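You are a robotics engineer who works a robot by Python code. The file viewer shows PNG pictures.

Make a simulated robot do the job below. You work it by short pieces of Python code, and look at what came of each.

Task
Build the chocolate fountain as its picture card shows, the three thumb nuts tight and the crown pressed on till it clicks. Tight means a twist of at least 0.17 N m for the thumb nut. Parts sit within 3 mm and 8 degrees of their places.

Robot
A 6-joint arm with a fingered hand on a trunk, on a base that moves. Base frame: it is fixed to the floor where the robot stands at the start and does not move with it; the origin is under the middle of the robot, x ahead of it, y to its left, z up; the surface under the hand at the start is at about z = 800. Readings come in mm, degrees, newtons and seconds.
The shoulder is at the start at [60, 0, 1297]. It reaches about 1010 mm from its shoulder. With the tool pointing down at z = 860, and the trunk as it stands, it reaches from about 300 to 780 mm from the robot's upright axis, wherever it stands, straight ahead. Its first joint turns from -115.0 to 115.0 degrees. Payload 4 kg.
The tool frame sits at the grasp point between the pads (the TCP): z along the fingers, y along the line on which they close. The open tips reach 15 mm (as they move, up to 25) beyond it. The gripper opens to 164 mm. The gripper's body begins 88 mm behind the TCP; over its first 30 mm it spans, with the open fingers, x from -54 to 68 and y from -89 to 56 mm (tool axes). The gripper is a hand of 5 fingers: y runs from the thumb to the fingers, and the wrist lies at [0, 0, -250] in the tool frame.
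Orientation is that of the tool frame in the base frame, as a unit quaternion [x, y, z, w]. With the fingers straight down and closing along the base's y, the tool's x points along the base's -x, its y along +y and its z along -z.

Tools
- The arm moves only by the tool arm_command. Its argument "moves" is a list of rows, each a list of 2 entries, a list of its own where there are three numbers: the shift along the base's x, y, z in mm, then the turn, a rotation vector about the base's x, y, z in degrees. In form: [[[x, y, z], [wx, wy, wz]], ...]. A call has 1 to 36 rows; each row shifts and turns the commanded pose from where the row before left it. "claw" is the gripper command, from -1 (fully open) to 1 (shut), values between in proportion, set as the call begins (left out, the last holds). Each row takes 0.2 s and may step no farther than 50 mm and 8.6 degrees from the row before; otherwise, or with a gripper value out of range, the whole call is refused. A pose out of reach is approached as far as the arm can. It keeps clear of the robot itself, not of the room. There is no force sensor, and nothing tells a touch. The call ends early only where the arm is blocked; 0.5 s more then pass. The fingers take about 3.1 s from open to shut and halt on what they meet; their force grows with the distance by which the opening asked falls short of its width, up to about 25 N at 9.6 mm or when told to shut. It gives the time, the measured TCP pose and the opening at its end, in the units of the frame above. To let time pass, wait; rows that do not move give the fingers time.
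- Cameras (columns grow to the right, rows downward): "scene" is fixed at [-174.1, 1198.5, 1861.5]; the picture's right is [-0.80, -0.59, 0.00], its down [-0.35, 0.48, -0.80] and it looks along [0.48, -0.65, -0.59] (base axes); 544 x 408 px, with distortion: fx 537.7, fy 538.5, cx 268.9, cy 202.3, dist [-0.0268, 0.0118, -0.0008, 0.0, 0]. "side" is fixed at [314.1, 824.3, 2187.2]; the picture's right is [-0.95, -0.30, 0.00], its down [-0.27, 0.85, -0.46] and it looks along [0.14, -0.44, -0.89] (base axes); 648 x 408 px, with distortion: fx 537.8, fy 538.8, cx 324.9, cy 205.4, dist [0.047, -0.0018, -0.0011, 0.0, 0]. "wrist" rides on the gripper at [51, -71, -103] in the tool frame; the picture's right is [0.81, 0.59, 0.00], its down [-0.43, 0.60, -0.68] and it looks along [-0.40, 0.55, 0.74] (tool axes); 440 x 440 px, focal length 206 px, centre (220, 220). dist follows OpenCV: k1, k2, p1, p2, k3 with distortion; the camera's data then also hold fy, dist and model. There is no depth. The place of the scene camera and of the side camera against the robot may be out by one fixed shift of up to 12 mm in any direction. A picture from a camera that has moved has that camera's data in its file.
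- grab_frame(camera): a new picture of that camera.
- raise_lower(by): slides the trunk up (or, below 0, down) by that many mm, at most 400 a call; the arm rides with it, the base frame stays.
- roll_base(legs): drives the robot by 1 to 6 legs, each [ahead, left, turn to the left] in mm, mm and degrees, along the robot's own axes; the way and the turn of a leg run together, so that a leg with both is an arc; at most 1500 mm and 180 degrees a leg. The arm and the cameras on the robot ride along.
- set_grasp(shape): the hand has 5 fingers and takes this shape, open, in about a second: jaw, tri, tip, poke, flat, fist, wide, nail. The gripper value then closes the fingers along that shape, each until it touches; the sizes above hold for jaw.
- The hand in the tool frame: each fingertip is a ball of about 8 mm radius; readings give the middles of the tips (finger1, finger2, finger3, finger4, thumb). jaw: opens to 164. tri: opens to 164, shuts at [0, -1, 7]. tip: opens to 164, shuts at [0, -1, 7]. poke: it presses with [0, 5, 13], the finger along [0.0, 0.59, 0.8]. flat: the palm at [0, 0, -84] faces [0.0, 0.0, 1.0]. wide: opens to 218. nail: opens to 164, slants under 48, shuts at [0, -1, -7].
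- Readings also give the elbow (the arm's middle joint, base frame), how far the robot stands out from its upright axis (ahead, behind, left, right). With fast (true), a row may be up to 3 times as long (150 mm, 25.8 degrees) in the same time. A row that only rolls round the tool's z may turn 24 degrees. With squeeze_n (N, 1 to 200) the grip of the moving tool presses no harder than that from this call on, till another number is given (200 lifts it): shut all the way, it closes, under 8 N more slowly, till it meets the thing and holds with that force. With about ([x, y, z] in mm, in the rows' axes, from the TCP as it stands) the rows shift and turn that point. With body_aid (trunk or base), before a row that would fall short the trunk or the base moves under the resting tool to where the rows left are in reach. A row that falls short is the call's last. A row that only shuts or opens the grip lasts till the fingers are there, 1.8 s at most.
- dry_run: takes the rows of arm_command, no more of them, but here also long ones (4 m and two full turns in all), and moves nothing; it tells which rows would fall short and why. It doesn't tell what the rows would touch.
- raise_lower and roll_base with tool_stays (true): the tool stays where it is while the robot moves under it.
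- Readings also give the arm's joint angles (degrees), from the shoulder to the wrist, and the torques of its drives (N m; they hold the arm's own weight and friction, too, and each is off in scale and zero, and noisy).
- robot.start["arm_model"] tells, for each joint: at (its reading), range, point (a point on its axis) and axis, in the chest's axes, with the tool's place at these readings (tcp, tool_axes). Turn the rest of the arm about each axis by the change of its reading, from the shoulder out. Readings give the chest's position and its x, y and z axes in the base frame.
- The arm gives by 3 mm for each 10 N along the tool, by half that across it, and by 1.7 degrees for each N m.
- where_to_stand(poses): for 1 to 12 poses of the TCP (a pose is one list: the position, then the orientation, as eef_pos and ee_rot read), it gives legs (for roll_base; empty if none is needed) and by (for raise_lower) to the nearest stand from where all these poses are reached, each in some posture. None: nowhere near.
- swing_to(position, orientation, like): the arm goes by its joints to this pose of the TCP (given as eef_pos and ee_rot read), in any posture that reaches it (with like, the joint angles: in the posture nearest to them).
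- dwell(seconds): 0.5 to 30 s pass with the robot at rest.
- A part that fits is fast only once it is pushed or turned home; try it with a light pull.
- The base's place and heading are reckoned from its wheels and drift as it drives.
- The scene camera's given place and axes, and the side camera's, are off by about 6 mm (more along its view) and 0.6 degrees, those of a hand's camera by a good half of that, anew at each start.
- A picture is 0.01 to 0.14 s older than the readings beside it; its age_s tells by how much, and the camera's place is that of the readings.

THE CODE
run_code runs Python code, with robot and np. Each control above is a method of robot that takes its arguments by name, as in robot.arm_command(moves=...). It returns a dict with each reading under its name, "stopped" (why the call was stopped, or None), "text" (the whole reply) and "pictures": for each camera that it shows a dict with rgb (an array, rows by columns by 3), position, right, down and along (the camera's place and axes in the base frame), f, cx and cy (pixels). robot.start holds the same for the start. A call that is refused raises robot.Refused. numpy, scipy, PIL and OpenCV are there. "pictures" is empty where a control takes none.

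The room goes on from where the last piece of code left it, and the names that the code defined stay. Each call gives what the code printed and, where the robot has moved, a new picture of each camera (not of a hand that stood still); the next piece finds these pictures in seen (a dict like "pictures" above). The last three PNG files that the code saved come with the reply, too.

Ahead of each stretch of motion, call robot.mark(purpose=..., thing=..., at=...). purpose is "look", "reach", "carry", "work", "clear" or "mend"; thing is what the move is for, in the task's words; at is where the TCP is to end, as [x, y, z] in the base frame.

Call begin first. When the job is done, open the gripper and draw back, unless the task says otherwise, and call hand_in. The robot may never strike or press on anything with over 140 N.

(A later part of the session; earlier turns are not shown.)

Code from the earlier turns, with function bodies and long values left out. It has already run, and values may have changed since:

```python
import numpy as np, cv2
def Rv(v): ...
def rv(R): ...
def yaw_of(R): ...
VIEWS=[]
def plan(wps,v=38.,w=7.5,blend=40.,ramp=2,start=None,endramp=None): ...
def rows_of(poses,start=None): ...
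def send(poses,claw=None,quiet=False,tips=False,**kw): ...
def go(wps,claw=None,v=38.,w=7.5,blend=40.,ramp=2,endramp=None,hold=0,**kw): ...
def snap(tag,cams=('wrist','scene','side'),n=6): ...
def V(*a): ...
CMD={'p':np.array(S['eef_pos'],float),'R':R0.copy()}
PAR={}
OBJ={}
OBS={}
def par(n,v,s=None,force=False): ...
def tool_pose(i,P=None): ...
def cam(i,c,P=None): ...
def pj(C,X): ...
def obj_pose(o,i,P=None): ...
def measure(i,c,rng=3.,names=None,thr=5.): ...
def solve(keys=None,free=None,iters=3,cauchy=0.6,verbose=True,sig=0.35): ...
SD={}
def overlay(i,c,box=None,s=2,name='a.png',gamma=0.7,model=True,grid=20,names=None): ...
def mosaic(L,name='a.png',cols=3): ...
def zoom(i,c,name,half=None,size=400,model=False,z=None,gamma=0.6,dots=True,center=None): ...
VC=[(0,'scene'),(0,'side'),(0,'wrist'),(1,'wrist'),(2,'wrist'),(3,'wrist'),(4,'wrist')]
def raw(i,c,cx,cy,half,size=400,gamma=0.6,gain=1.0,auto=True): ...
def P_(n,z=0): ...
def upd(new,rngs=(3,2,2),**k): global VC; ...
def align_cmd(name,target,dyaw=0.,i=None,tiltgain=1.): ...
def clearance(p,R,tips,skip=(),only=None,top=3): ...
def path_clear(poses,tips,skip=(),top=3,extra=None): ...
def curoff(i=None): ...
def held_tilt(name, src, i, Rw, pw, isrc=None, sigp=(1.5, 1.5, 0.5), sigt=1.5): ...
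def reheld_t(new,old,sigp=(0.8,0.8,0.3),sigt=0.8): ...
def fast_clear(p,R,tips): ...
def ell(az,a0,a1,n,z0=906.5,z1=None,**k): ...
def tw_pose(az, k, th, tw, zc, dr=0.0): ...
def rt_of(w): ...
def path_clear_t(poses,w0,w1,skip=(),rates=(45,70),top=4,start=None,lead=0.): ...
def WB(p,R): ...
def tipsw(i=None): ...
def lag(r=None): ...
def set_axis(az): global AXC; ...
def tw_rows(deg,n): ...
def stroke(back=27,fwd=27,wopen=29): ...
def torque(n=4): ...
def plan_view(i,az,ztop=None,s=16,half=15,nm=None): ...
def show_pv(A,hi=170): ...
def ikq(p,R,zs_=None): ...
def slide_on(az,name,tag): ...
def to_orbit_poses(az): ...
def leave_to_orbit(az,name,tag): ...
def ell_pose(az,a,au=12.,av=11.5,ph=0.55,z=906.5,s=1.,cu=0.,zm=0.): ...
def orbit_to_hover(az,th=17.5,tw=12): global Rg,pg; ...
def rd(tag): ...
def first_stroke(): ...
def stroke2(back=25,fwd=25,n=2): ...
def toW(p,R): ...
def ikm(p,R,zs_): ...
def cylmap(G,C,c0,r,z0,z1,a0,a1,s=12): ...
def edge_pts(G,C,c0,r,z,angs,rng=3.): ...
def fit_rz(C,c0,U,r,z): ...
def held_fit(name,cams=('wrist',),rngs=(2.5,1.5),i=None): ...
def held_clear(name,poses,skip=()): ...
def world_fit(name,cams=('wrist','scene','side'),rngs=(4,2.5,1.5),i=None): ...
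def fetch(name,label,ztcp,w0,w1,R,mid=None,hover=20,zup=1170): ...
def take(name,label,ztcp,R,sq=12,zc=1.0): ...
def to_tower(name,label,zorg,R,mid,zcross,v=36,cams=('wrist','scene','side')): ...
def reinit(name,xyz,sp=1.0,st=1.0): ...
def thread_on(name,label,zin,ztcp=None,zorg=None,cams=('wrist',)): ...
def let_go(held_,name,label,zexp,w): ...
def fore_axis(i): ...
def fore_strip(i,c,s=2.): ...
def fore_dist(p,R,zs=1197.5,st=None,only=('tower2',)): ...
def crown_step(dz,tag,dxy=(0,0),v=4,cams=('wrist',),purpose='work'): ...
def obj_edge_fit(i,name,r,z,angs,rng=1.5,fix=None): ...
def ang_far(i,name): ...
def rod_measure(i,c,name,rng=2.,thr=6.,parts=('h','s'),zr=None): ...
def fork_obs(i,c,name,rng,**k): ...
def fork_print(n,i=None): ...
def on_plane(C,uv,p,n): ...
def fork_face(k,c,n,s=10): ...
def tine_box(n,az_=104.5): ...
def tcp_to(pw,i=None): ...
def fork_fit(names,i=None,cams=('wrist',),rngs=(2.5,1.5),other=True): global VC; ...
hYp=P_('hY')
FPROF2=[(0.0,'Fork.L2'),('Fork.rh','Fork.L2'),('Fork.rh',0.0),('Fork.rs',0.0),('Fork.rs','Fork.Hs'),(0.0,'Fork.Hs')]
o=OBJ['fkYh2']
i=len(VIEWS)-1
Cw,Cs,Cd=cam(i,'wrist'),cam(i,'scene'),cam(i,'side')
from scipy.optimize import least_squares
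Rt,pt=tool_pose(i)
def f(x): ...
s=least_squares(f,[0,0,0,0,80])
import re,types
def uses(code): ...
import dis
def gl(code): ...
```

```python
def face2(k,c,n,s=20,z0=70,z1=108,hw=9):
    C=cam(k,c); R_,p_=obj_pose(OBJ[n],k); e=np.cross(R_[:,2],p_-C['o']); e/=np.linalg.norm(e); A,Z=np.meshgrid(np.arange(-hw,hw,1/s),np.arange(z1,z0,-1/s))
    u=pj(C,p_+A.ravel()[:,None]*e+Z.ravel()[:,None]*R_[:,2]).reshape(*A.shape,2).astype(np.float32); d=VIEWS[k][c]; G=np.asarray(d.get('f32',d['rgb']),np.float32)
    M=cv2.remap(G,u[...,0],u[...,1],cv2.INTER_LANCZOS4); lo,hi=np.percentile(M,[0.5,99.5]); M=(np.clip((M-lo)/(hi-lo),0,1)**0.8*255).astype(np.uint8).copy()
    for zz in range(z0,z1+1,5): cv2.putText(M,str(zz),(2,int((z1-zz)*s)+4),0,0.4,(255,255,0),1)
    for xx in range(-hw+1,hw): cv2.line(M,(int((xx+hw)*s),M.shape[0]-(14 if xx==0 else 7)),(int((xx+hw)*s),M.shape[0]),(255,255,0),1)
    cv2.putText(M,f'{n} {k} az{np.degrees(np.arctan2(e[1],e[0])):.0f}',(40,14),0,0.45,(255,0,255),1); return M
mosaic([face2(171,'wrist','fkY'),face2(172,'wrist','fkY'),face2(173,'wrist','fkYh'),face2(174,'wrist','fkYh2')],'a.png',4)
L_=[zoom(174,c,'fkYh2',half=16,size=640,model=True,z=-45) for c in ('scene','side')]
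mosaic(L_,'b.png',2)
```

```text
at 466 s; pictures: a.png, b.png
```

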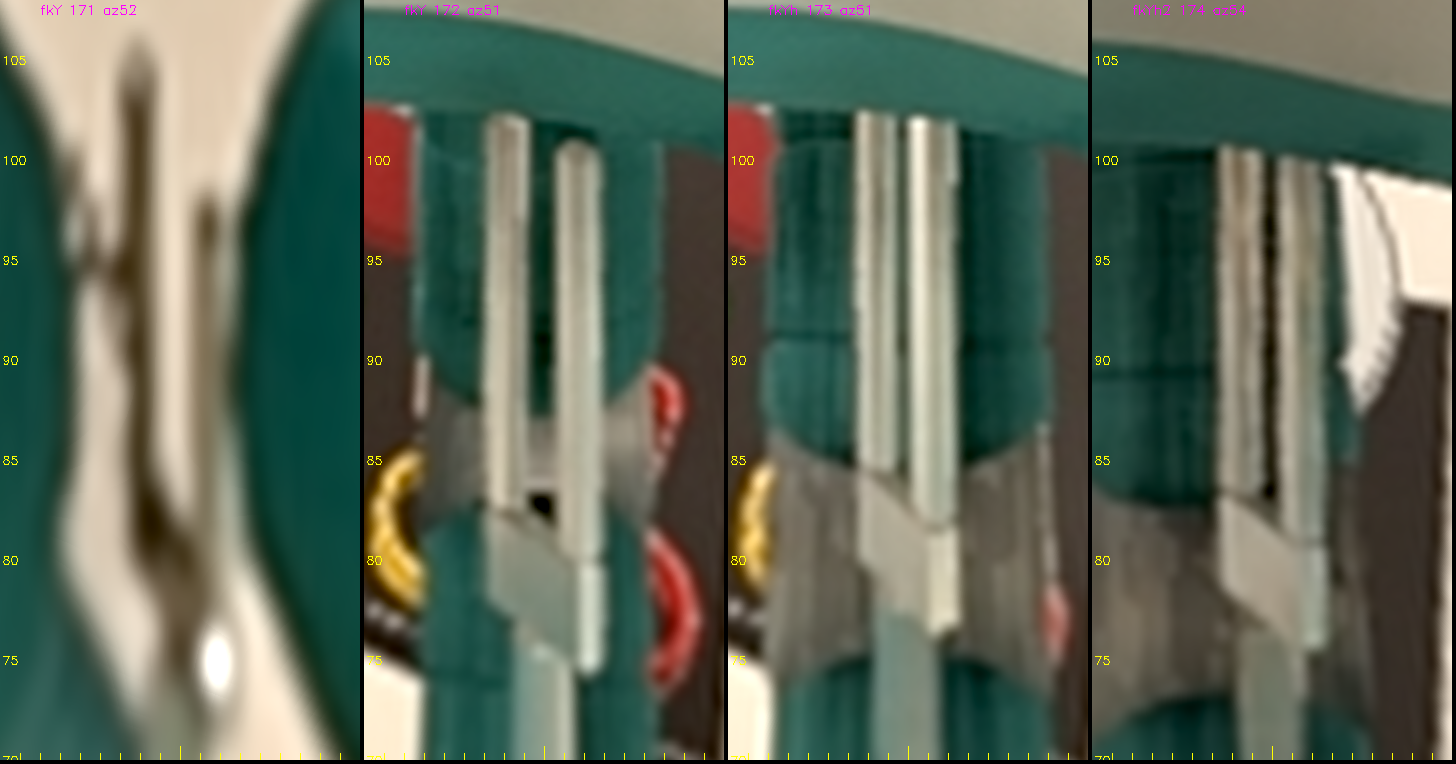

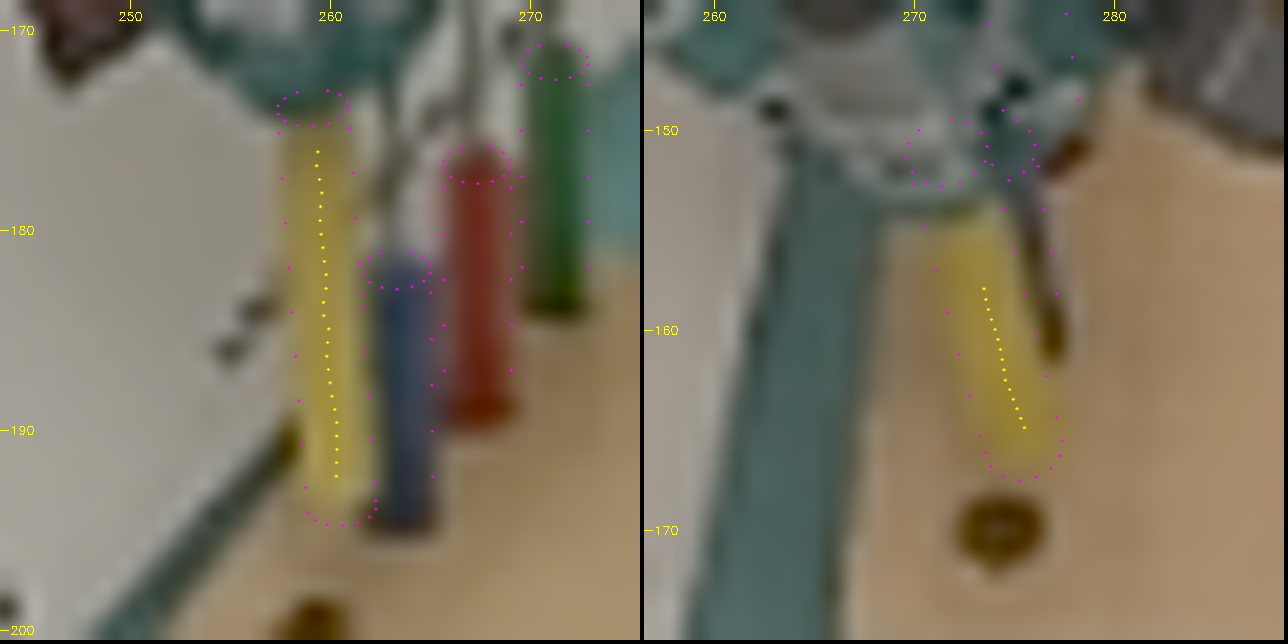

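```python
i=len(VIEWS)-1
Rt,pt=tool_pose(i); R_,p_=obj_pose(OBJ['fkYh2'],i)
rim=PAR['zB']+PAR['Hold.h']; print('rim',rim,'board',PAR['zB'])
for dy in (-4.5,-9,-13.5,-20):
    pc,Rc=align_cmd('fkYh2',V(hYp[0],hYp[1],PAR['zB']+75),dy)
    pw,Rw=toW(pc+curoff(),Rc)
    print(dy,pw.round(1),[ (w_,clearance(pw,Rw,float(rt_of(w_)),top=2)) for w_ in (0,16,24)],fore_dist(pw,Rw,only=None)[:2])
pc,Rc=align_cmd('fkYh2',V(hYp[0],hYp[1],rim+75+9),-13.5)
print(pc, rv(Rc@CMD['R'].T))
w1=(CMD['p']+V(-45,50,22),Rv(0.1*rv(Rc@CMD['R'].T))@CMD['R'],40)
w2=(V(450,290,995),Rv(0.7*rv(Rc@CMD['R'].T))@CMD['R'],100)
w3=(pc+V(0,-35,28),Rc,40)
poses=plan([w1,w2,w3,(pc,Rc)],v=38,w=7.5,ramp=3,endramp=4)
for p,R in poses: print(p.round(1), round(yaw_of(R),1))
print(path_clear(poses,8.,top=5)); print(held_clear('fkYh2',poses))
print(robot.dry_run(moves=rows_of(poses))['text'])
print([ikq(*toW(p,R)) for p,R in poses[::3]])
```

```text
rim 843.9711617688077 board 816.2616607547124
-4.5 [402.8 536.2 917.4] [(0, [(16.1, 'basin', 'f2mid'), (39.6, 'tierL2', 'f2prox')]), (16, [(11.0, 'basin', 'f2mid'), (35.5, 'tierL2', 'f2mid')]), (24, [(8.7, 'basin', 'f2dist'), (33.5, 'tierL2', 'f2mid')])] (258.8, np.float64(0.0))
-9 [402.8 536.3 917.4] [(0, [(15.2, 'basin', 'f2mid'), (37.7, 'tierL2', 'f2prox')]), (16, [(9.8, 'basin', 'f2mid'), (33.3, 'tierL2', 'f2mid')]), (24, [(7.4, 'basin', 'f2dist'), (31.2, 'tierL2', 'f2mid')])] (258.8, np.float64(0.0))
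-13.5 [402.8 536.3 917.4] [(0, [(14.4, 'basin', 'f2mid'), (35.9, 'tierL2', 'f2prox')]), (16, [(8.8, 'basin', 'f2mid'), (31.4, 'tierL2', 'f2mid')]), (24, [(6.4, 'basin', 'f2dist'), (29.1, 'tierL2', 'f2mid')])] (258.8, np.float64(0.0))
-20 [402.9 536.4 917.4] [(0, [(13.4, 'basin', 'f2mid'), (33.9, 'tierL2', 'f2prox')]), (16, [(7.7, 'basin', 'f2mid'), (29.1, 'tierL2', 'f2mid')]), (24, [(5.2, 'basin', 'f2dist'), (26.6, 'tierL2', 'f2mid')])] (258.7, np.float64(0.0))
[401.5  536.79 949.24] [ -0.51  -3.66 -13.5 ]
[697.   90.6 953.8] -93.8
[685.  103.9 959.7] -94.2
[666.5 123.6 967.7] -94.7
[638.7 148.1 974.6] -95.7
[608.9 170.8 978.1] -96.9
[578.9 193.3 981.3] -98.1
[548.9 215.8 984.5] -99.3
[519.1 238.6 987.6] -100.4
[491.7 264.3 989.8] -101.6
[468.2 293.6 990.8] -102.9
[449.2 326.1 990.5] -103.7
[435.  360.9 988.8] -104.5
[425.5 397.2 986. ] -105.2
[417.1 433.8 982.9] -105.9
[408.7 470.3 979.8] -106.6
[403.3 499.3 973.7] -107.2
[401.5 519.2 963.4] -107.2
[401.5 530.9 953.9] -107.2
[401.5 536.8 949.2] -107.2
[(7.2, 't_fkB', 'f3mid', 0), (15.8, 'fkB', 'f3mid', 0), (34.5, 't_fkR', 'f3prox', 0), (36.2, 'basin', 'f2dist', 18), (44.2, 'tierM2', 'f2prox', 15)]
[(24.4, 'block'), (28.3, 'block'), (35.9, 'block'), (54.4, 'block'), (77.0, 'table'), (80.5, 'table'), (83.7, 'table'), (86.8, 'table'), (89.7, 'table'), (82.3, 'board'), (56.5, 'hB'), (43.6, 'hB'), (41.2, 'hB'), (38.0, 'hG'), (34.2, 'cupG2'), (33.7, 'hG'), (18.2, 'hY'), (8.7, 'hY'), (4.0, 'hY')]
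every row is in reach
fingertips at the last pose, as now bent (base frame): [[402.0, 544.0, 943.0], [409.0, 541.0, 946.0], [406.0, 532.0, 943.0], [399.0, 531.0, 945.0], [397.0, 538.0, 946.0]]
[[19.0, 43.0, 0.0, 86.0, 0.0, 51.0, -15.0], [15.0, 31.0, 0.0, 103.0, 0.0, 45.0, -10.0], [10.0, 17.0, 0.0, 124.0, -0.0, 38.0, -1.0], [-1.0, 5.0, 0.0, 140.0, -1.0, 33.0, 15.0], [-21.0, 2.0, 0.0, 144.0, -3.0, 31.0, 39.0], [-39.0, 8.0, 0.0, 139.0, -6.0, 31.0, 61.0], [-44.0, 15.0, 0.0, 135.0, -7.0, 28.0, 67.0]]
at 466 s; pictures: scene, wrist, side
```

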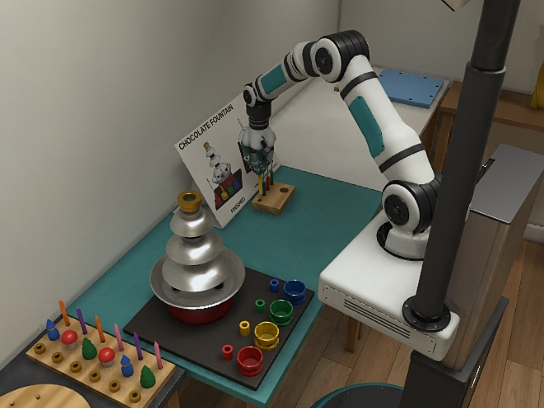

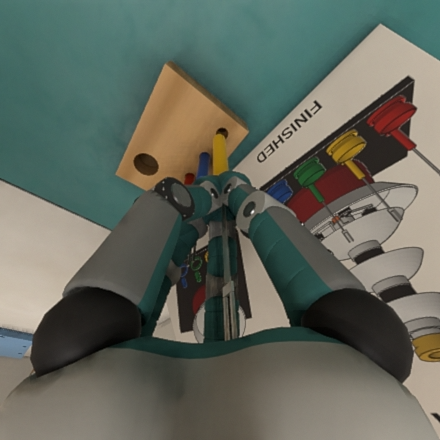

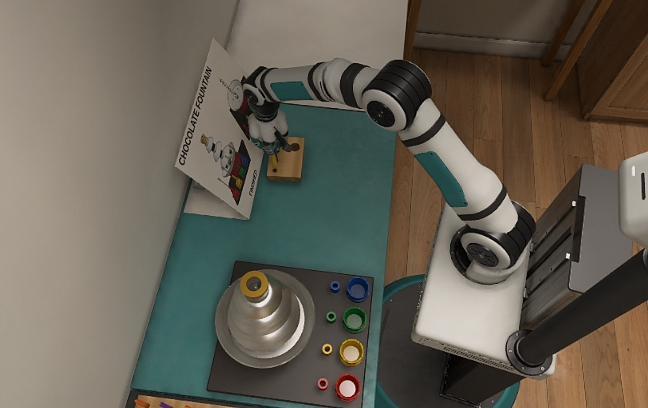

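```python
w1=(CMD['p']+V(-28,58,22),Rv(0.08*rv(Rc@CMD['R'].T))@CMD['R'],40)
w2=(V(460,300,995),Rv(0.7*rv(Rc@CMD['R'].T))@CMD['R'],100)
poses=plan([w1,w2,w3,(pc,Rc)],v=38,w=7.5,ramp=3,endramp=4)
print(path_clear(poses,8.,top=3)); print(min(held_clear('fkYh2',poses)[:-2]))
r=send(poses,tips=True)
snap('overY'); i=len(VIEWS)-1
reheld_t('fkYh3','fkYh2',sigp=(1.0,1.0,0.5),sigt=2.5)
L_=[]
for c in ('scene','side'):
    u=pj(cam(i,c),V(hYp[0],hYp[1],870))[0]; L_.append(raw(i,c,u[0],u[1],30,size=560))
L_.append(raw(i,'wrist',220,150,40,size=560))
mosaic(L_,'a.png',3)
```

```text
[(9.6, 't_fkB', 'f3mid', 0), (17.3, 'fkB', 'f3mid', 0), (36.2, 'basin', 'f2dist', 18)]
(18.1, 'hY')
t=471.2 pos=[403.2, 536.7, 954.1] d=[1.7, -0.1, 4.9] dR=[-0.24, 0.14, 0.06] yaw=-107.1 w=0.0 q=[-43.4, 14.0, 0.0, 135.1, -6.2, 29.3, 65.6] tq=[1.49, -13.68, 0.66, -6.22, -0.06, 0.0, 0.0] zs=1198.6 
   tips [[6.8, -4.6, 10.4], [7.2, 5.3, 8.1], [0.0, 5.7, 9.0], [-4.0, -0.4, 6.8], [0.1, -6.5, 7.5]]
at 471 s; pictures: scene, wrist, side, a.png
```

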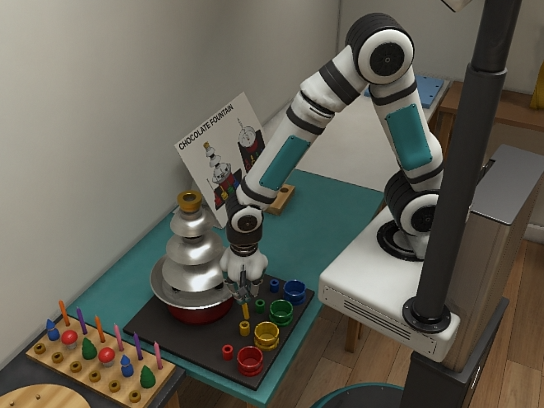

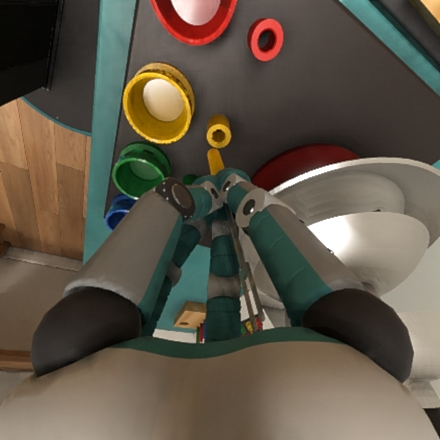

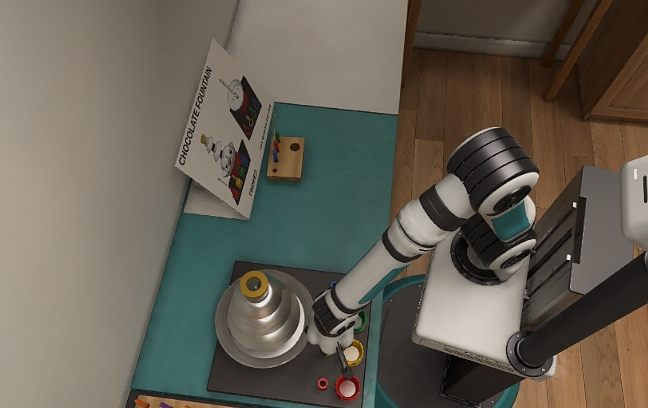

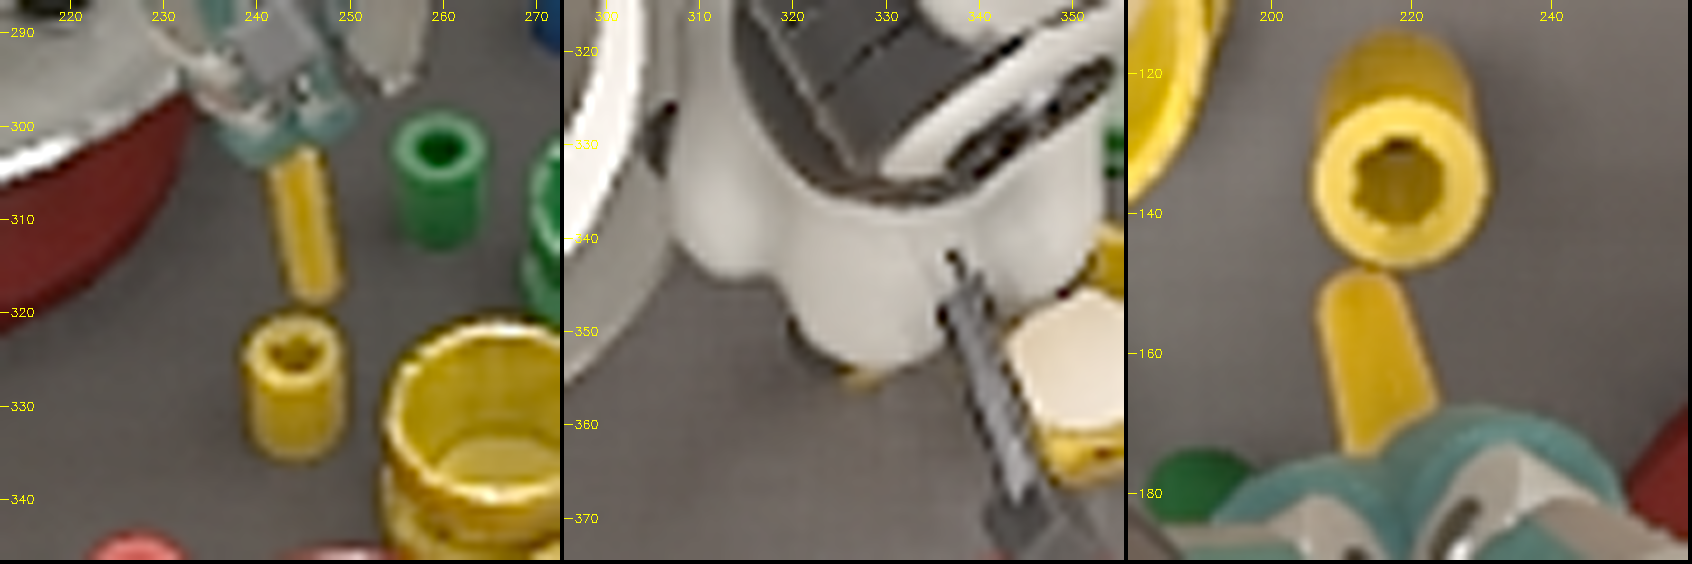

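```python
i=len(VIEWS)-1
OBJ['fkYh3']['v0']=10**6  # keep it out of the first fit
VC+=[(i,'wrist')]
for rng in (4,2.5,1.5):
    measure(i,'wrist',rng); solve([kk for kk in OBS if kk[0]==i],free=lambda n:n.split('.')[0]==f'v{i}',verbose=False)
OBJ['fkYh3']['v0']=i
Rt,pt=tool_pose(i); print(pt,curoff(i))
Cw,Cs,Cd=cam(i,'wrist'),cam(i,'scene'),cam(i,'side')
def ff(x):
    g_=pt+Rt@V(x[0],x[1],8.3); a=V(x[2],x[3],1); a/=np.linalg.norm(a); top=g_-(17.+x[5])*a; bot=top-x[4]*a
    r=[]
    r+=list((pj(Cs,bot)[0]-V(246.3,317.7))/0.3)
    r+=list((pj(Cw,bot)[0]-V(212.4,153.4))/V(0.4,0.6)); r+=list((pj(Cw,top+78.7*a)[0]-V(246,289))/V(1,2))
    r+=[(x[0]-2)/0.7,x[1]/0.7,(x[4]-74)/3,x[5]/1.5]
    return r
s_=least_squares(ff,[0,0,0,0,75,0]); print(s_.x, np.degrees(np.arctan(s_.x[2:4])), np.round(s_.fun,1))
overlay(i,'wrist',(170,110,290,360),4,'a.png',0.7,False,20,[])
```

```text
[402.78 536.58 953.81] [1.51 0.13 4.57]
[ 1.52  0.84 -0.    0.15 75.42 -3.83] [-0.24  8.78] [ 0.9 -1.5  0.5 -1.6 -0.1 -1.8 -0.7  1.2  0.5 -2.6]
at 471 s; pictures: a.png
```

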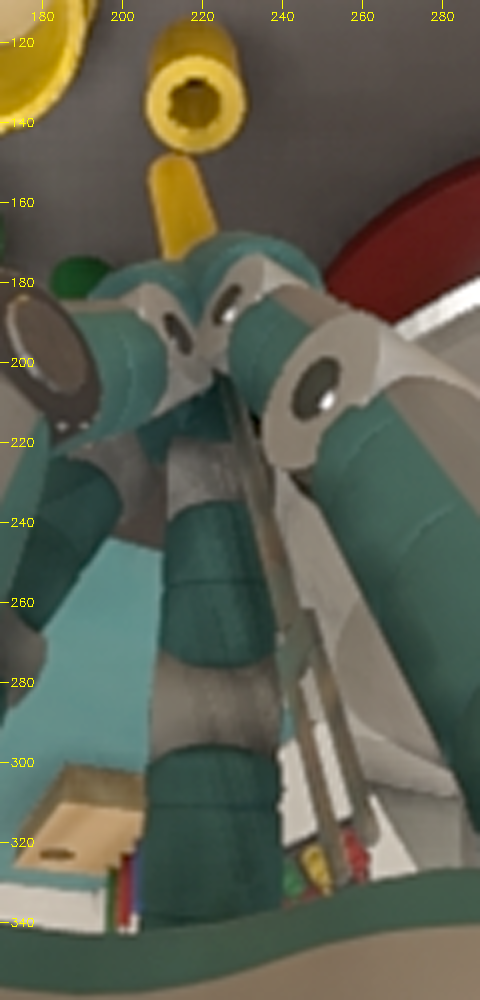

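```python
def ff(x):
    g_=pt+Rt@V(x[0],x[1],8.3); a=V(x[2],x[3],1); a/=np.linalg.norm(a); top=g_-(17.+x[5])*a; bot=top-x[4]*a
    r=[]
    r+=list((pj(Cs,bot)[0]-V(246.3,317.7))/0.3)
    r+=list((pj(Cw,bot)[0]-V(212.4,153.4))/V(0.4,0.6)); r+=list((pj(Cw,top+78.7*a)[0]-V(243.3,271))/V(1,1.5)); r+=list((pj(Cw,top+102*a)[0]-V(258.3,325.3))/V(1,1.5))
    r+=[(x[0]-2)/0.7,x[1]/0.7,(x[4]-74)/3,x[5]/3]
    return r
s_=least_squares(ff,[0,0,0,0,75,0]); x=s_.x; print(x, np.degrees(np.arctan(x[2:4])), np.round(s_.fun,1))
g_=pt+Rt@V(x[0],x[1],8.3); a=V(x[2],x[3],1); a/=np.linalg.norm(a); top=g_-(17.+x[5])*a; print('top',top,'bot',top-x[4]*a,'in tool',Rt.T@a)
def set_held(name,src,i,top,a,sigp=(1.,1.,1.),sigt=1.5):
    for kk in [kk for kk in OBS if kk[2]==name]: del OBS[kk]
    ax=np.cross([0,0,1.],a); Rw=Rv(ax/np.linalg.norm(ax)*np.degrees(np.arcsin(np.linalg.norm(ax))))
    held_tilt(name,src,i,Rw,top,sigp=sigp,sigt=sigt)
    for q in 'ab': par(f'{name}.{q}',0.,sigt,force=True)
set_held('fkYh3','fkYh2',i,top,a)
OBJ['fkYh3']['force']={'scene':[1]}
par('Fork.L2',-x[4],3.,force=True)
for rng in (2.5,1.5,1.5):
    for c in ('wrist','scene'):
        OBS.pop((i,c,'fkYh3'),None); measure(i,c,rng if c=='wrist' else rng*.6,names=['fkYh3']); rod_measure(i,c,'fkYh3',rng if c=='wrist' else rng*.6)
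    solve([kk for kk in OBS if kk[0]==i or kk[2]=='fkYh3'],free=lambda n:n.split('.')[0] in ['fkYh3',f'v{i}'] or n=='Fork.L2',verbose=False)
fork_print('fkYh3'); print(PAR['Fork.L2'],SD['Fork.L2'])
R_,p_=obj_pose(OBJ['fkYh3'],i); print('bot',p_+PAR['Fork.L2']*R_[:,2])
mosaic([overlay(i,'wrist',(170,110,290,360),4,None,0.7,True,20),zoom(i,'scene','fkYh3',half=20,size=800,model=True,z=-65)],'a.png',2)
mosaic([face2(172,'wrist','fkY'),face2(i,'wrist','fkYh3')],'b.png',4)
```

```text
[ 2.19  0.05 -0.03  0.18 75.3   1.12] [-1.72 10.4 ] [ 1.2 -0.6  0.5 -0.4  0.4  0.  -0.3 -0.   0.3  0.1  0.4  0.4]
top [404.47 535.25 927.71] bot [406.69 521.66 853.68] in tool [ 0.16 -0.02 -0.99]
fkYh3 [404.03 535.86 928.05] tilt [-1.34 10.08] sd [0.67 0.57 0.96 0.53 0.63]
-71.27872593831971 1.6481696688318197
bot [405.7  523.31 857.9 ]
at 471 s; pictures: a.png, b.png
```

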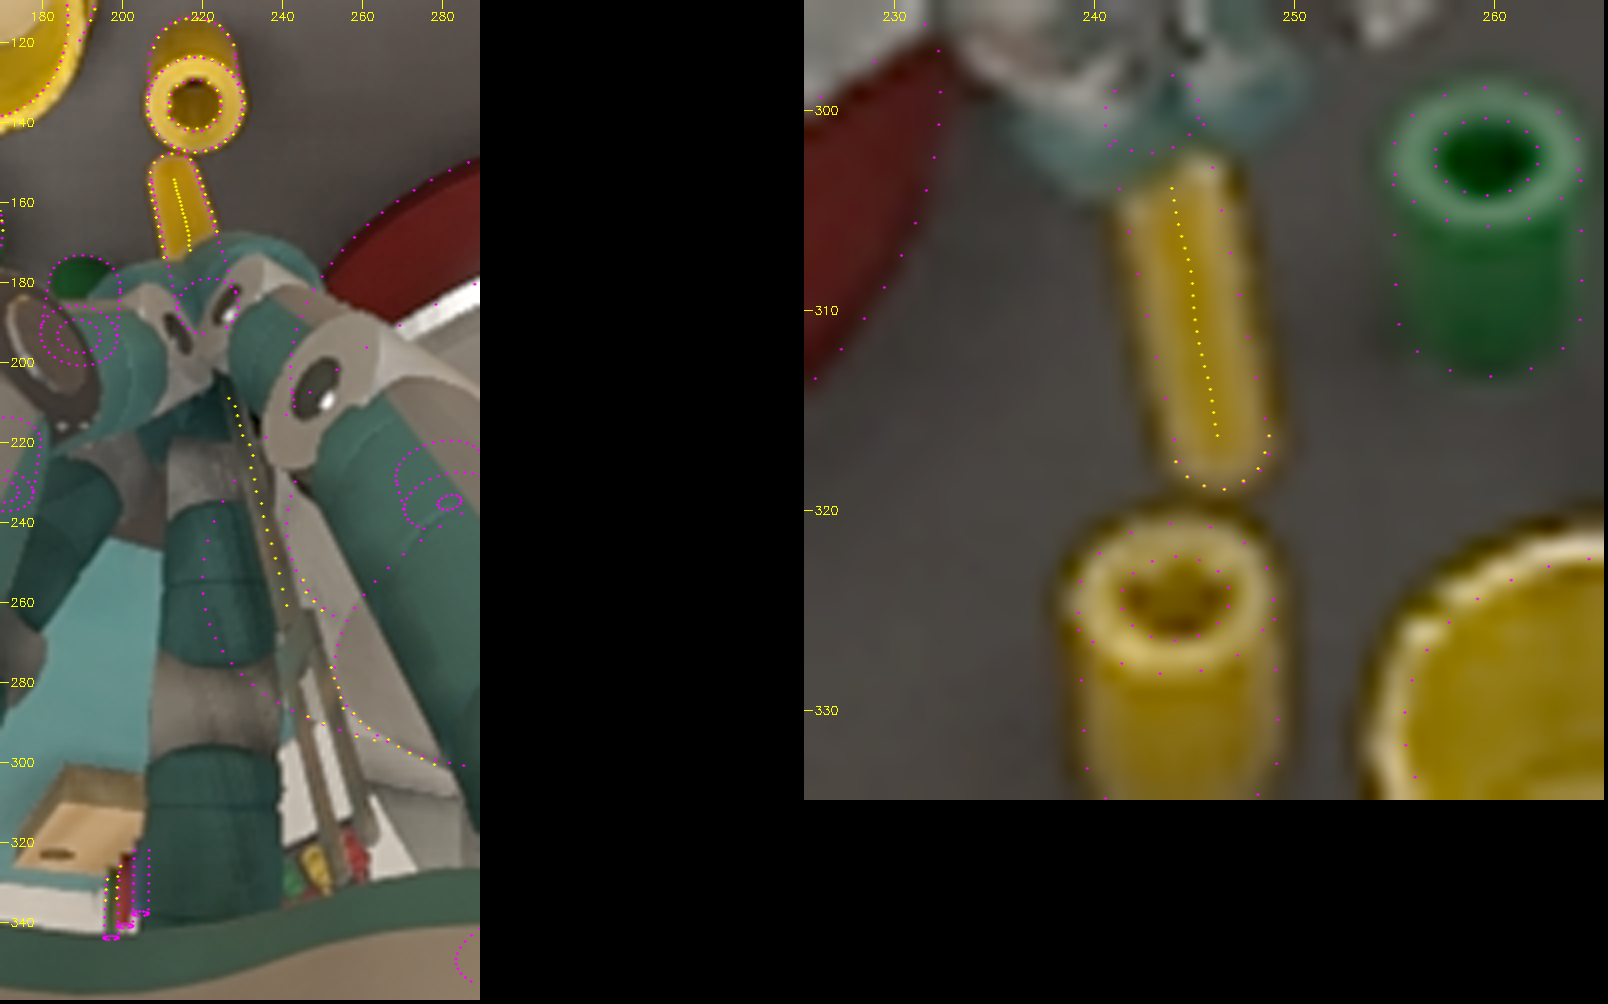

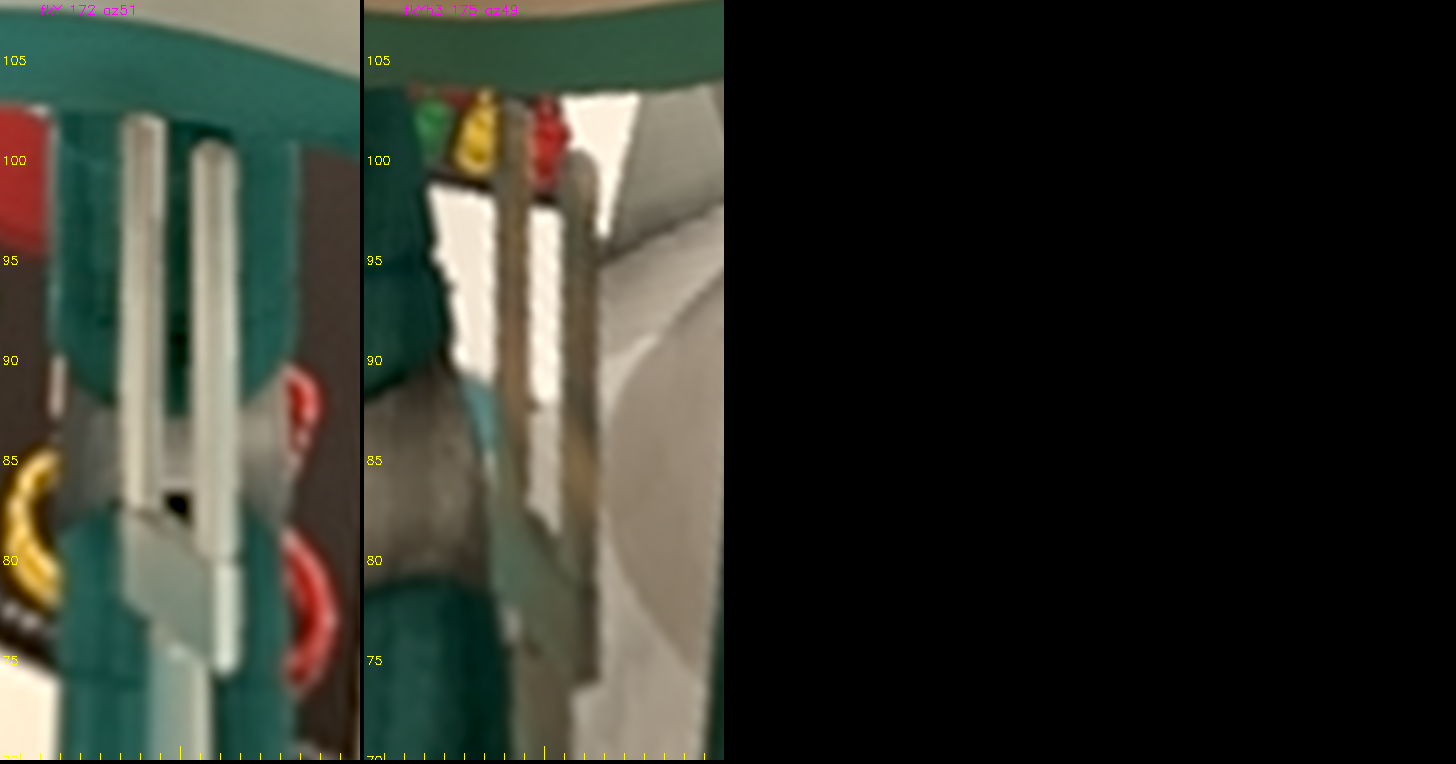

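```python
par('Fork.L2',-72.,1.5,force=True)
solve([kk for kk in OBS if kk[0]==i or kk[2]=='fkYh3'],free=lambda n:n.split('.')[0] in ['fkYh3',f'v{i}'] or n=='Fork.L2',verbose=False)
fork_print('fkYh3'); print(PAR['Fork.L2'])
hYp=P_('hY')
pc,Rc=align_cmd('fkYh3',V(hYp[0],hYp[1],PAR['zB']+72),0.)
pw,Rw=toW(pc+curoff(),Rc)
print(pw.round(1),[ (w_,clearance(pw,Rw,float(rt_of(w_)),top=2)) for w_ in (0,16,24)],ikq(pw,Rw))
pc,Rc=align_cmd('fkYh3',V(hYp[0],hYp[1],rim+72+6),0.)
print(pc-CMD['p'],rv(Rc@CMD['R'].T))
poses=plan([(pc,Rc)],v=10,w=4,ramp=1,endramp=1); print(len(poses)); print(robot.dry_run(moves=rows_of(poses))['text'])
```

```text
fkYh3 [404.02 535.86 928.  ] tilt [-1.32 10.06] sd [0.67 0.56 0.92 0.51 0.61]
-71.09519251975766
[402.9 532.3 913.8] [(0, [(12.1, 'basin', 'f2mid'), (32.2, 'tierL2', 'f2prox')]), (16, [(6.2, 'basin', 'f2mid'), (27.7, 'tierL2', 'f2mid')]), (24, [(3.8, 'basin', 'f2mid'), (25.4, 'tierL2', 'f2mid')])] [-37.0, 19.0, 0.0, 139.0, 22.0, 16.0, 33.0]
[ 0.09 -4.29 -6.28] [10.06  1.29 -0.  ]
4
every row is in reach
fingertips at the last pose, as now bent (base frame): [[399.0, 542.0, 938.0], [409.0, 539.0, 940.0], [408.0, 532.0, 938.0], [401.0, 530.0, 939.0], [396.0, 535.0, 940.0]]
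at 471 s; pictures: scene, wrist, side
```

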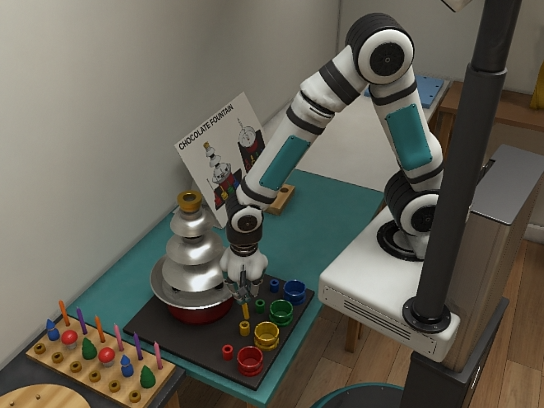

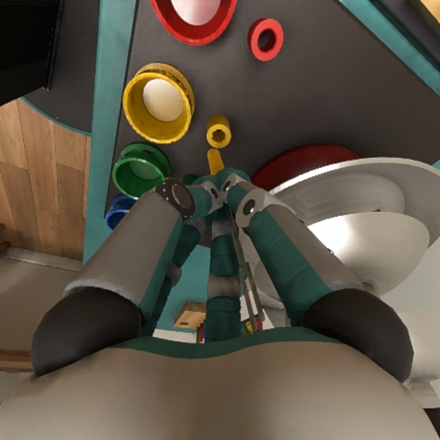

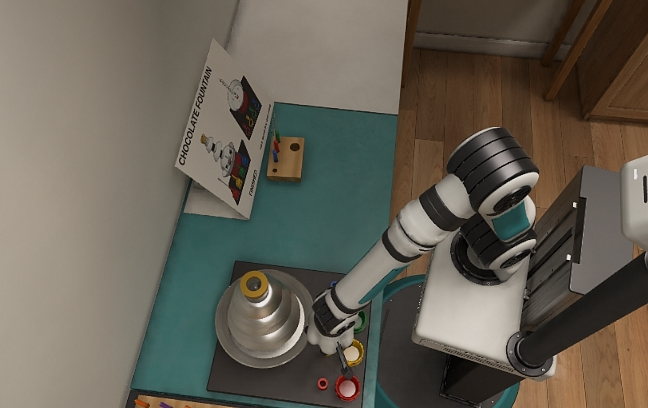

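```python
def bot_of(n,i=None):
    i=len(VIEWS)-1 if i is None else i; R_,p_=obj_pose(OBJ[n],i); return p_+PAR['Fork.L2']*R_[:,2],R_[:,2]
b,a=bot_of('fkYh3')
aim=V(hYp[0],hYp[1],rim)+a/a[2]*6
d=aim-b; print(b,aim,d)
r=go([(CMD['p']+d,CMD['R'])],claw=1.0,v=10,ramp=0,endramp=1,tips=True,squeeze_n=3)
def fork_track(new,old,sigt=2.5,sigp=(0.7,0.7,0.5),cams=('wrist','scene'),rngs=(5,3,1.5,1.5),freeL=True,refs=True):
    global VC
    i=len(VIEWS)-1
    if new!=old: reheld_t(new,old,sigp=sigp,sigt=sigt)
    v0=OBJ[new]['v0']
    if (i,'wrist') not in VC: VC+=[(i,'wrist')]
    for rng in (3,1.5):
        measure(i,'wrist',rng); OBS.pop((i,'wrist',new),None); solve([kk for kk in OBS if kk[0]==i],free=lambda n:n.split('.')[0]==f'v{i}',verbose=False)
    for rng in rngs:
        for c in cams:
            OBS.pop((i,c,new),None); measure(i,c,rng if c=='wrist' else min(rng*.6,1.5),names=[new]); rod_measure(i,c,new,rng if c=='wrist' else min(rng*.6,1.5))
        solve([kk for kk in OBS if kk[0]==i or kk[2]==new],free=lambda n:n.split('.')[0] in [new,f'v{i}'],verbose=False)
    fork_print(new); b,a=bot_of(new); Rt,pt=tool_pose(i)
    print('bot',b.round(2),'tcp',pt.round(2),'off',curoff(i).round(2),'axis in tool (deg)',np.degrees((Rt.T@a)[:2]).round(2))
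    return b,a
def fork_show(n,i=None):
    i=len(VIEWS)-1 if i is None else i
    mosaic([overlay(i,'wrist',(170,110,290,360),4,None,0.7,True,20),zoom(i,'scene',n,half=20,size=600,model=True,z=-60),zoom(i,'wrist',n,half=25,size=600,model=False,z=-65,dots=False)],'a.png',3)
snap('overY2'); i=len(VIEWS)-1
b,a=fork_track('fkYh4','fkYh3'); print('vs hole',(b-V(hYp[0],hYp[1],rim)).round(2))
fork_show('fkYh4')
```

```text
[405.65 523.37 858.03] [403.38 537.16 849.97] [-2.27 13.79 -8.06]
t=472.3 pos=[400.5, 549.8, 944.9] d=[1.3, -0.8, 3.7] dR=[-0.24, 0.14, 0.06] yaw=-107.1 w=0.0 q=[-45.1, 16.1, 0.0, 133.7, -6.5, 28.6, 67.6] tq=[0.25, -13.74, 0.75, -5.83, 0.03, -0.09, 0.01] zs=1198.6 
   tips [[7.9, -3.5, 10.2], [5.4, 6.2, 7.6], [-1.5, 6.3, 9.8], [-6.7, -0.9, 9.2], [-0.3, -7.1, 7.9]]
fkYh4 [402.44 549.86 919.77] tilt [0.31 5.25] sd [0.49 0.46 0.48 0.44 0.47]
bot [402.06 543.35 848.98] tcp [400.77 549.64 945.55] off [ 1.81 -0.58  4.36] axis in tool (deg) [5.12 2.35]
vs hole [-1.47  7.26  5.01]
at 472 s; pictures: scene, wrist, side, a.png
```

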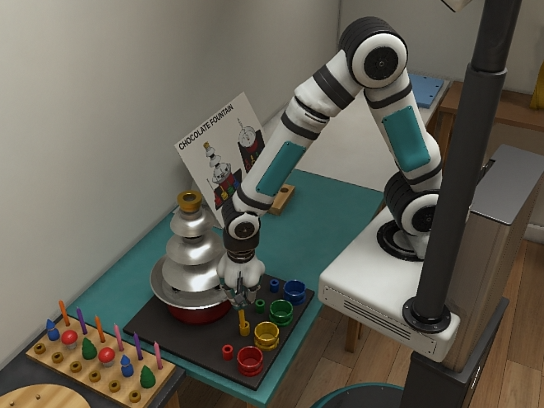

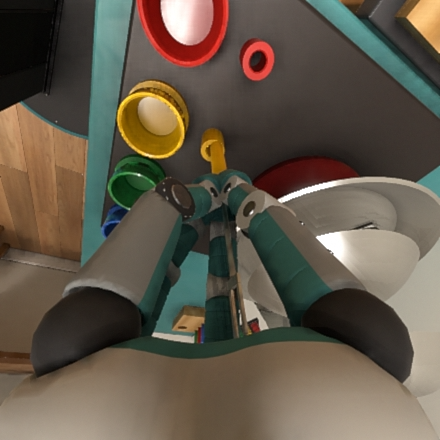

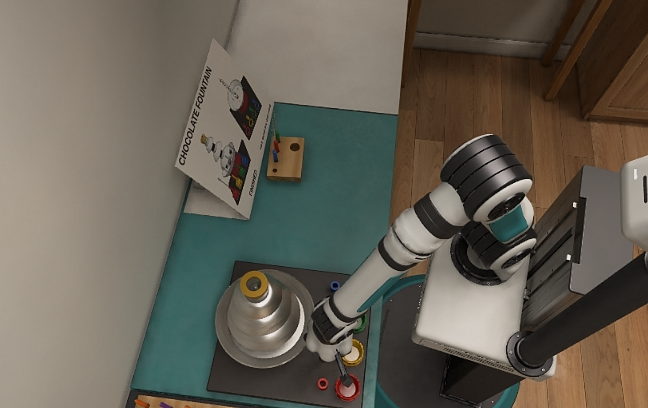

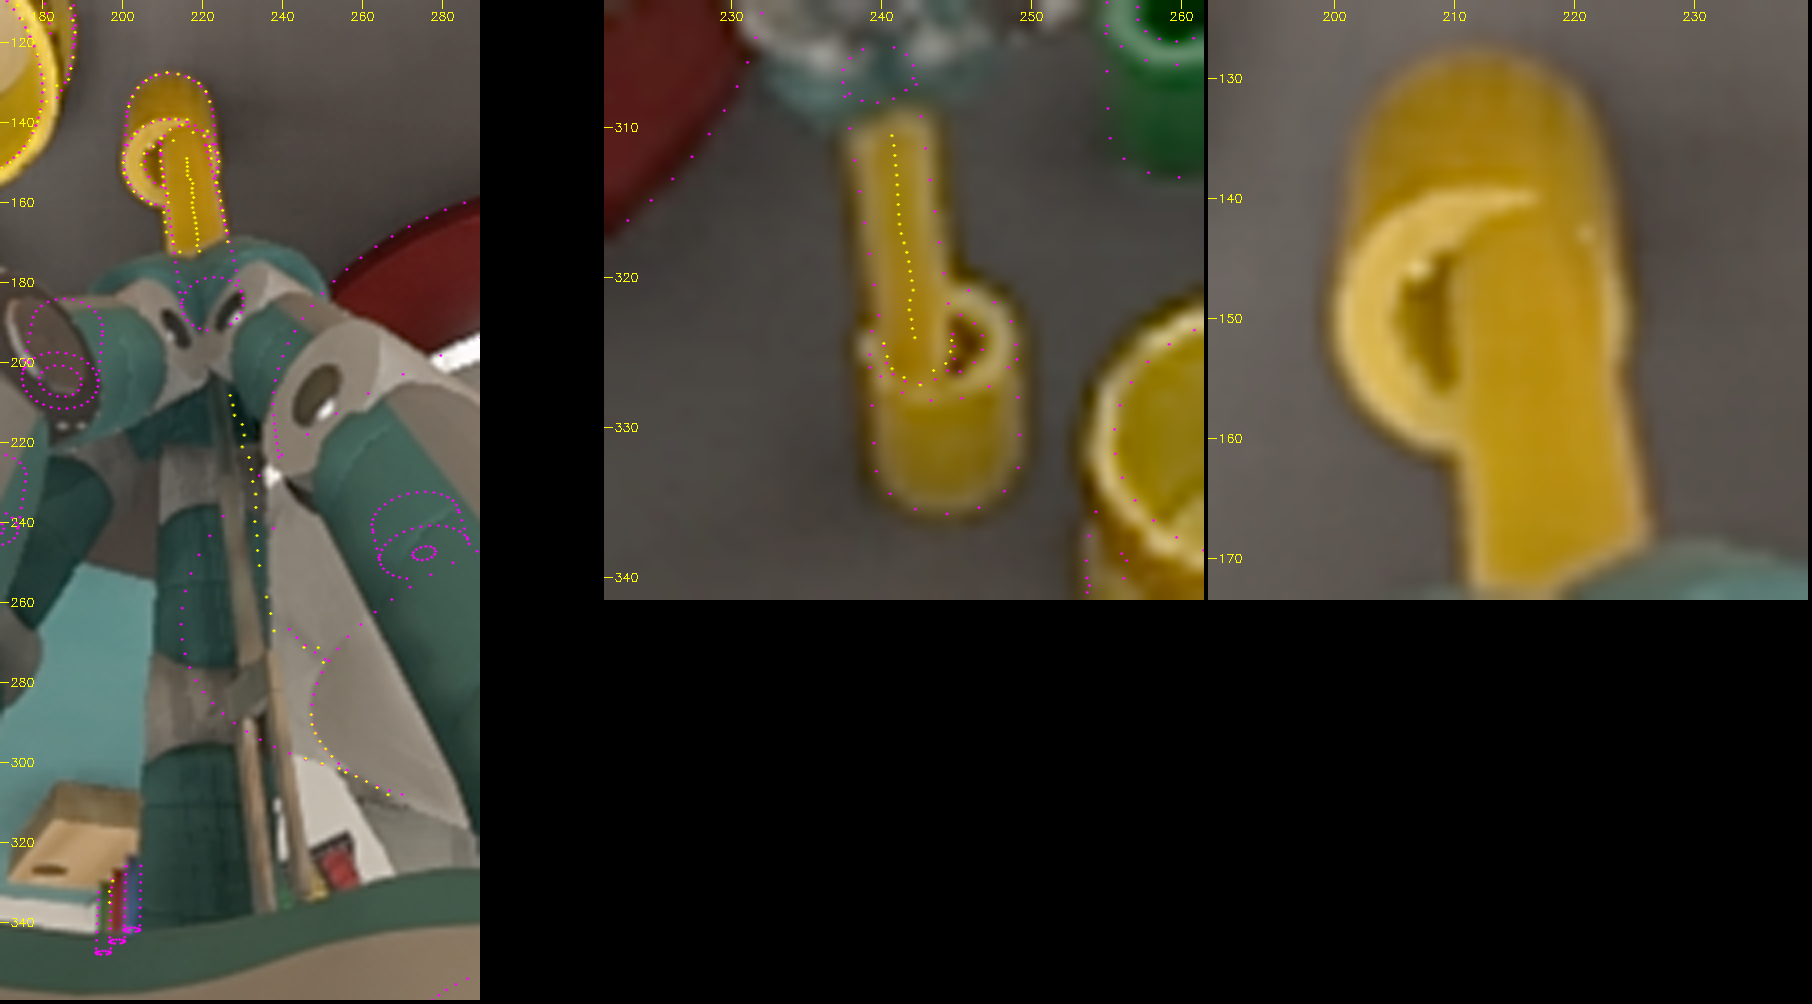

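```python
def ridge_shaft(i,name,zr=(32,74),half=7.):
    # robust search of the shaft line in the wrist picture: lateral offsets at two heights
    C=cam(i,'wrist'); R_,p_=obj_pose(OBJ[name],i); G=np.asarray(VIEWS[i]['wrist'].get('f32',VIEWS[i]['wrist']['rgb']),np.float32)
    e=np.cross(R_[:,2],p_-C['o']); e/=np.linalg.norm(e); zs=np.arange(zr[0],zr[1],1.); s=np.arange(-half-3,half+3,0.1)
    A,Z=np.meshgrid(s,zs); u=pj(C,p_+A.ravel()[:,None]*e+Z.ravel()[:,None]*R_[:,2]).reshape(*A.shape,2).astype(np.float32)
    M=np.sqrt(np.clip(cv2.remap(G,u[...,0],u[...,1],cv2.INTER_CUBIC),1,None)); D=np.linalg.norm(M[:,6:]-M[:,:-6],axis=2); sc=s[3:-3]
    D=np.minimum(D,np.percentile(D,93)); k=15; Sx=np.sqrt(D[:,2*k:]*D[:,:-2*k])-0.5*D[:,k:-k]; sx=sc[k:-k]
    best=(-1e9,0,0); t=(zs-18)/(76-18)
    for o0 in np.arange(-2.5,2.51,0.1):
        for o1 in np.arange(-half,half,0.1):
            j=np.round((o0+(o1-o0)*t-sx[0])/0.1).astype(int).clip(0,len(sx)-1); v=Sx[np.arange(len(zs)),j].mean()
            if v>best[0]: best=(v,o0,o1)
    return best,e
def fork_refit(name,i=None,cams=('wrist','scene'),rngs=(1.5,1.2,1.2),search=True):
    i=len(VIEWS)-1 if i is None else i
    if search:
        (v,o0,o1),e=ridge_shaft(i,name); R_,p_=obj_pose(OBJ[name],i); A0=p_+18*R_[:,2]+o0*e; A1=p_+76*R_[:,2]+o1*e; a=(A1-A0)/np.linalg.norm(A1-A0); print('shaft',round(v,2),round(o0,1),round(o1,1))
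        Rt,pt=tool_pose(i); Rb=OBJ[name]['Rb']; al=Rb.T@Rt.T@a; pl=Rb.T@Rt.T@(A0-18*a-pt)
        def e_(x):
            P=dict(PAR); P.update({f'{name}.a':x[0],f'{name}.b':x[1]}); return obj_pose(OBJ[name],i,P)[0][:2,2]-a[:2]
        x=least_squares(e_,[0,0]).x; PAR[f'{name}.a'],PAR[f'{name}.b']=x
        for q,v_ in zip('xyz',pl): PAR[f'{name}.{q}']=v_
    for rng in rngs:
        for c in cams:
            OBS.pop((i,c,name),None); measure(i,c,rng if c=='wrist' else rng*.7,names=[name]); rod_measure(i,c,name,rng if c=='wrist' else rng*.7)
        solve([kk for kk in OBS if kk[0]==i or kk[2]==name],free=lambda n:n.split('.')[0] in [name,f'v{i}'],verbose=False)
    fork_print(name,i); b,a=bot_of(name,i); Rt,pt=tool_pose(i); R_,p_=obj_pose(OBJ[name],i)
    print('bot',b.round(2),'tcp',pt.round(2),'off',curoff(i).round(2),'axis in tool (deg)',np.degrees((Rt.T@a)[:2]).round(2),'grip pt',(Rt.T@(p_+17.5*a-pt)).round(2))
    return b,a
b,a=fork_refit('fkYh4'); print('vs hole',(b-V(hYp[0],hYp[1],rim)).round(2))
fork_show('fkYh4'); mosaic([face2(172,'wrist','fkY'),face2(i,'wrist','fkYh4')],'b.png',4)
```

```text
shaft 1.81 -1.6 -3.2
fkYh4 [401.46 549.07 919.87] tilt [-0.68  4.24] sd [0.46 0.49 0.48 0.47 0.44]
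bot [402.3  543.81 848.97] tcp [400.79 549.67 945.56] off [ 1.82 -0.56  4.37] axis in tool (deg) [3.86 1.69] grip pt [ 0.8  -0.28  8.24]
vs hole [-1.22  7.72  5.  ]
at 472 s; pictures: a.png, b.png
```

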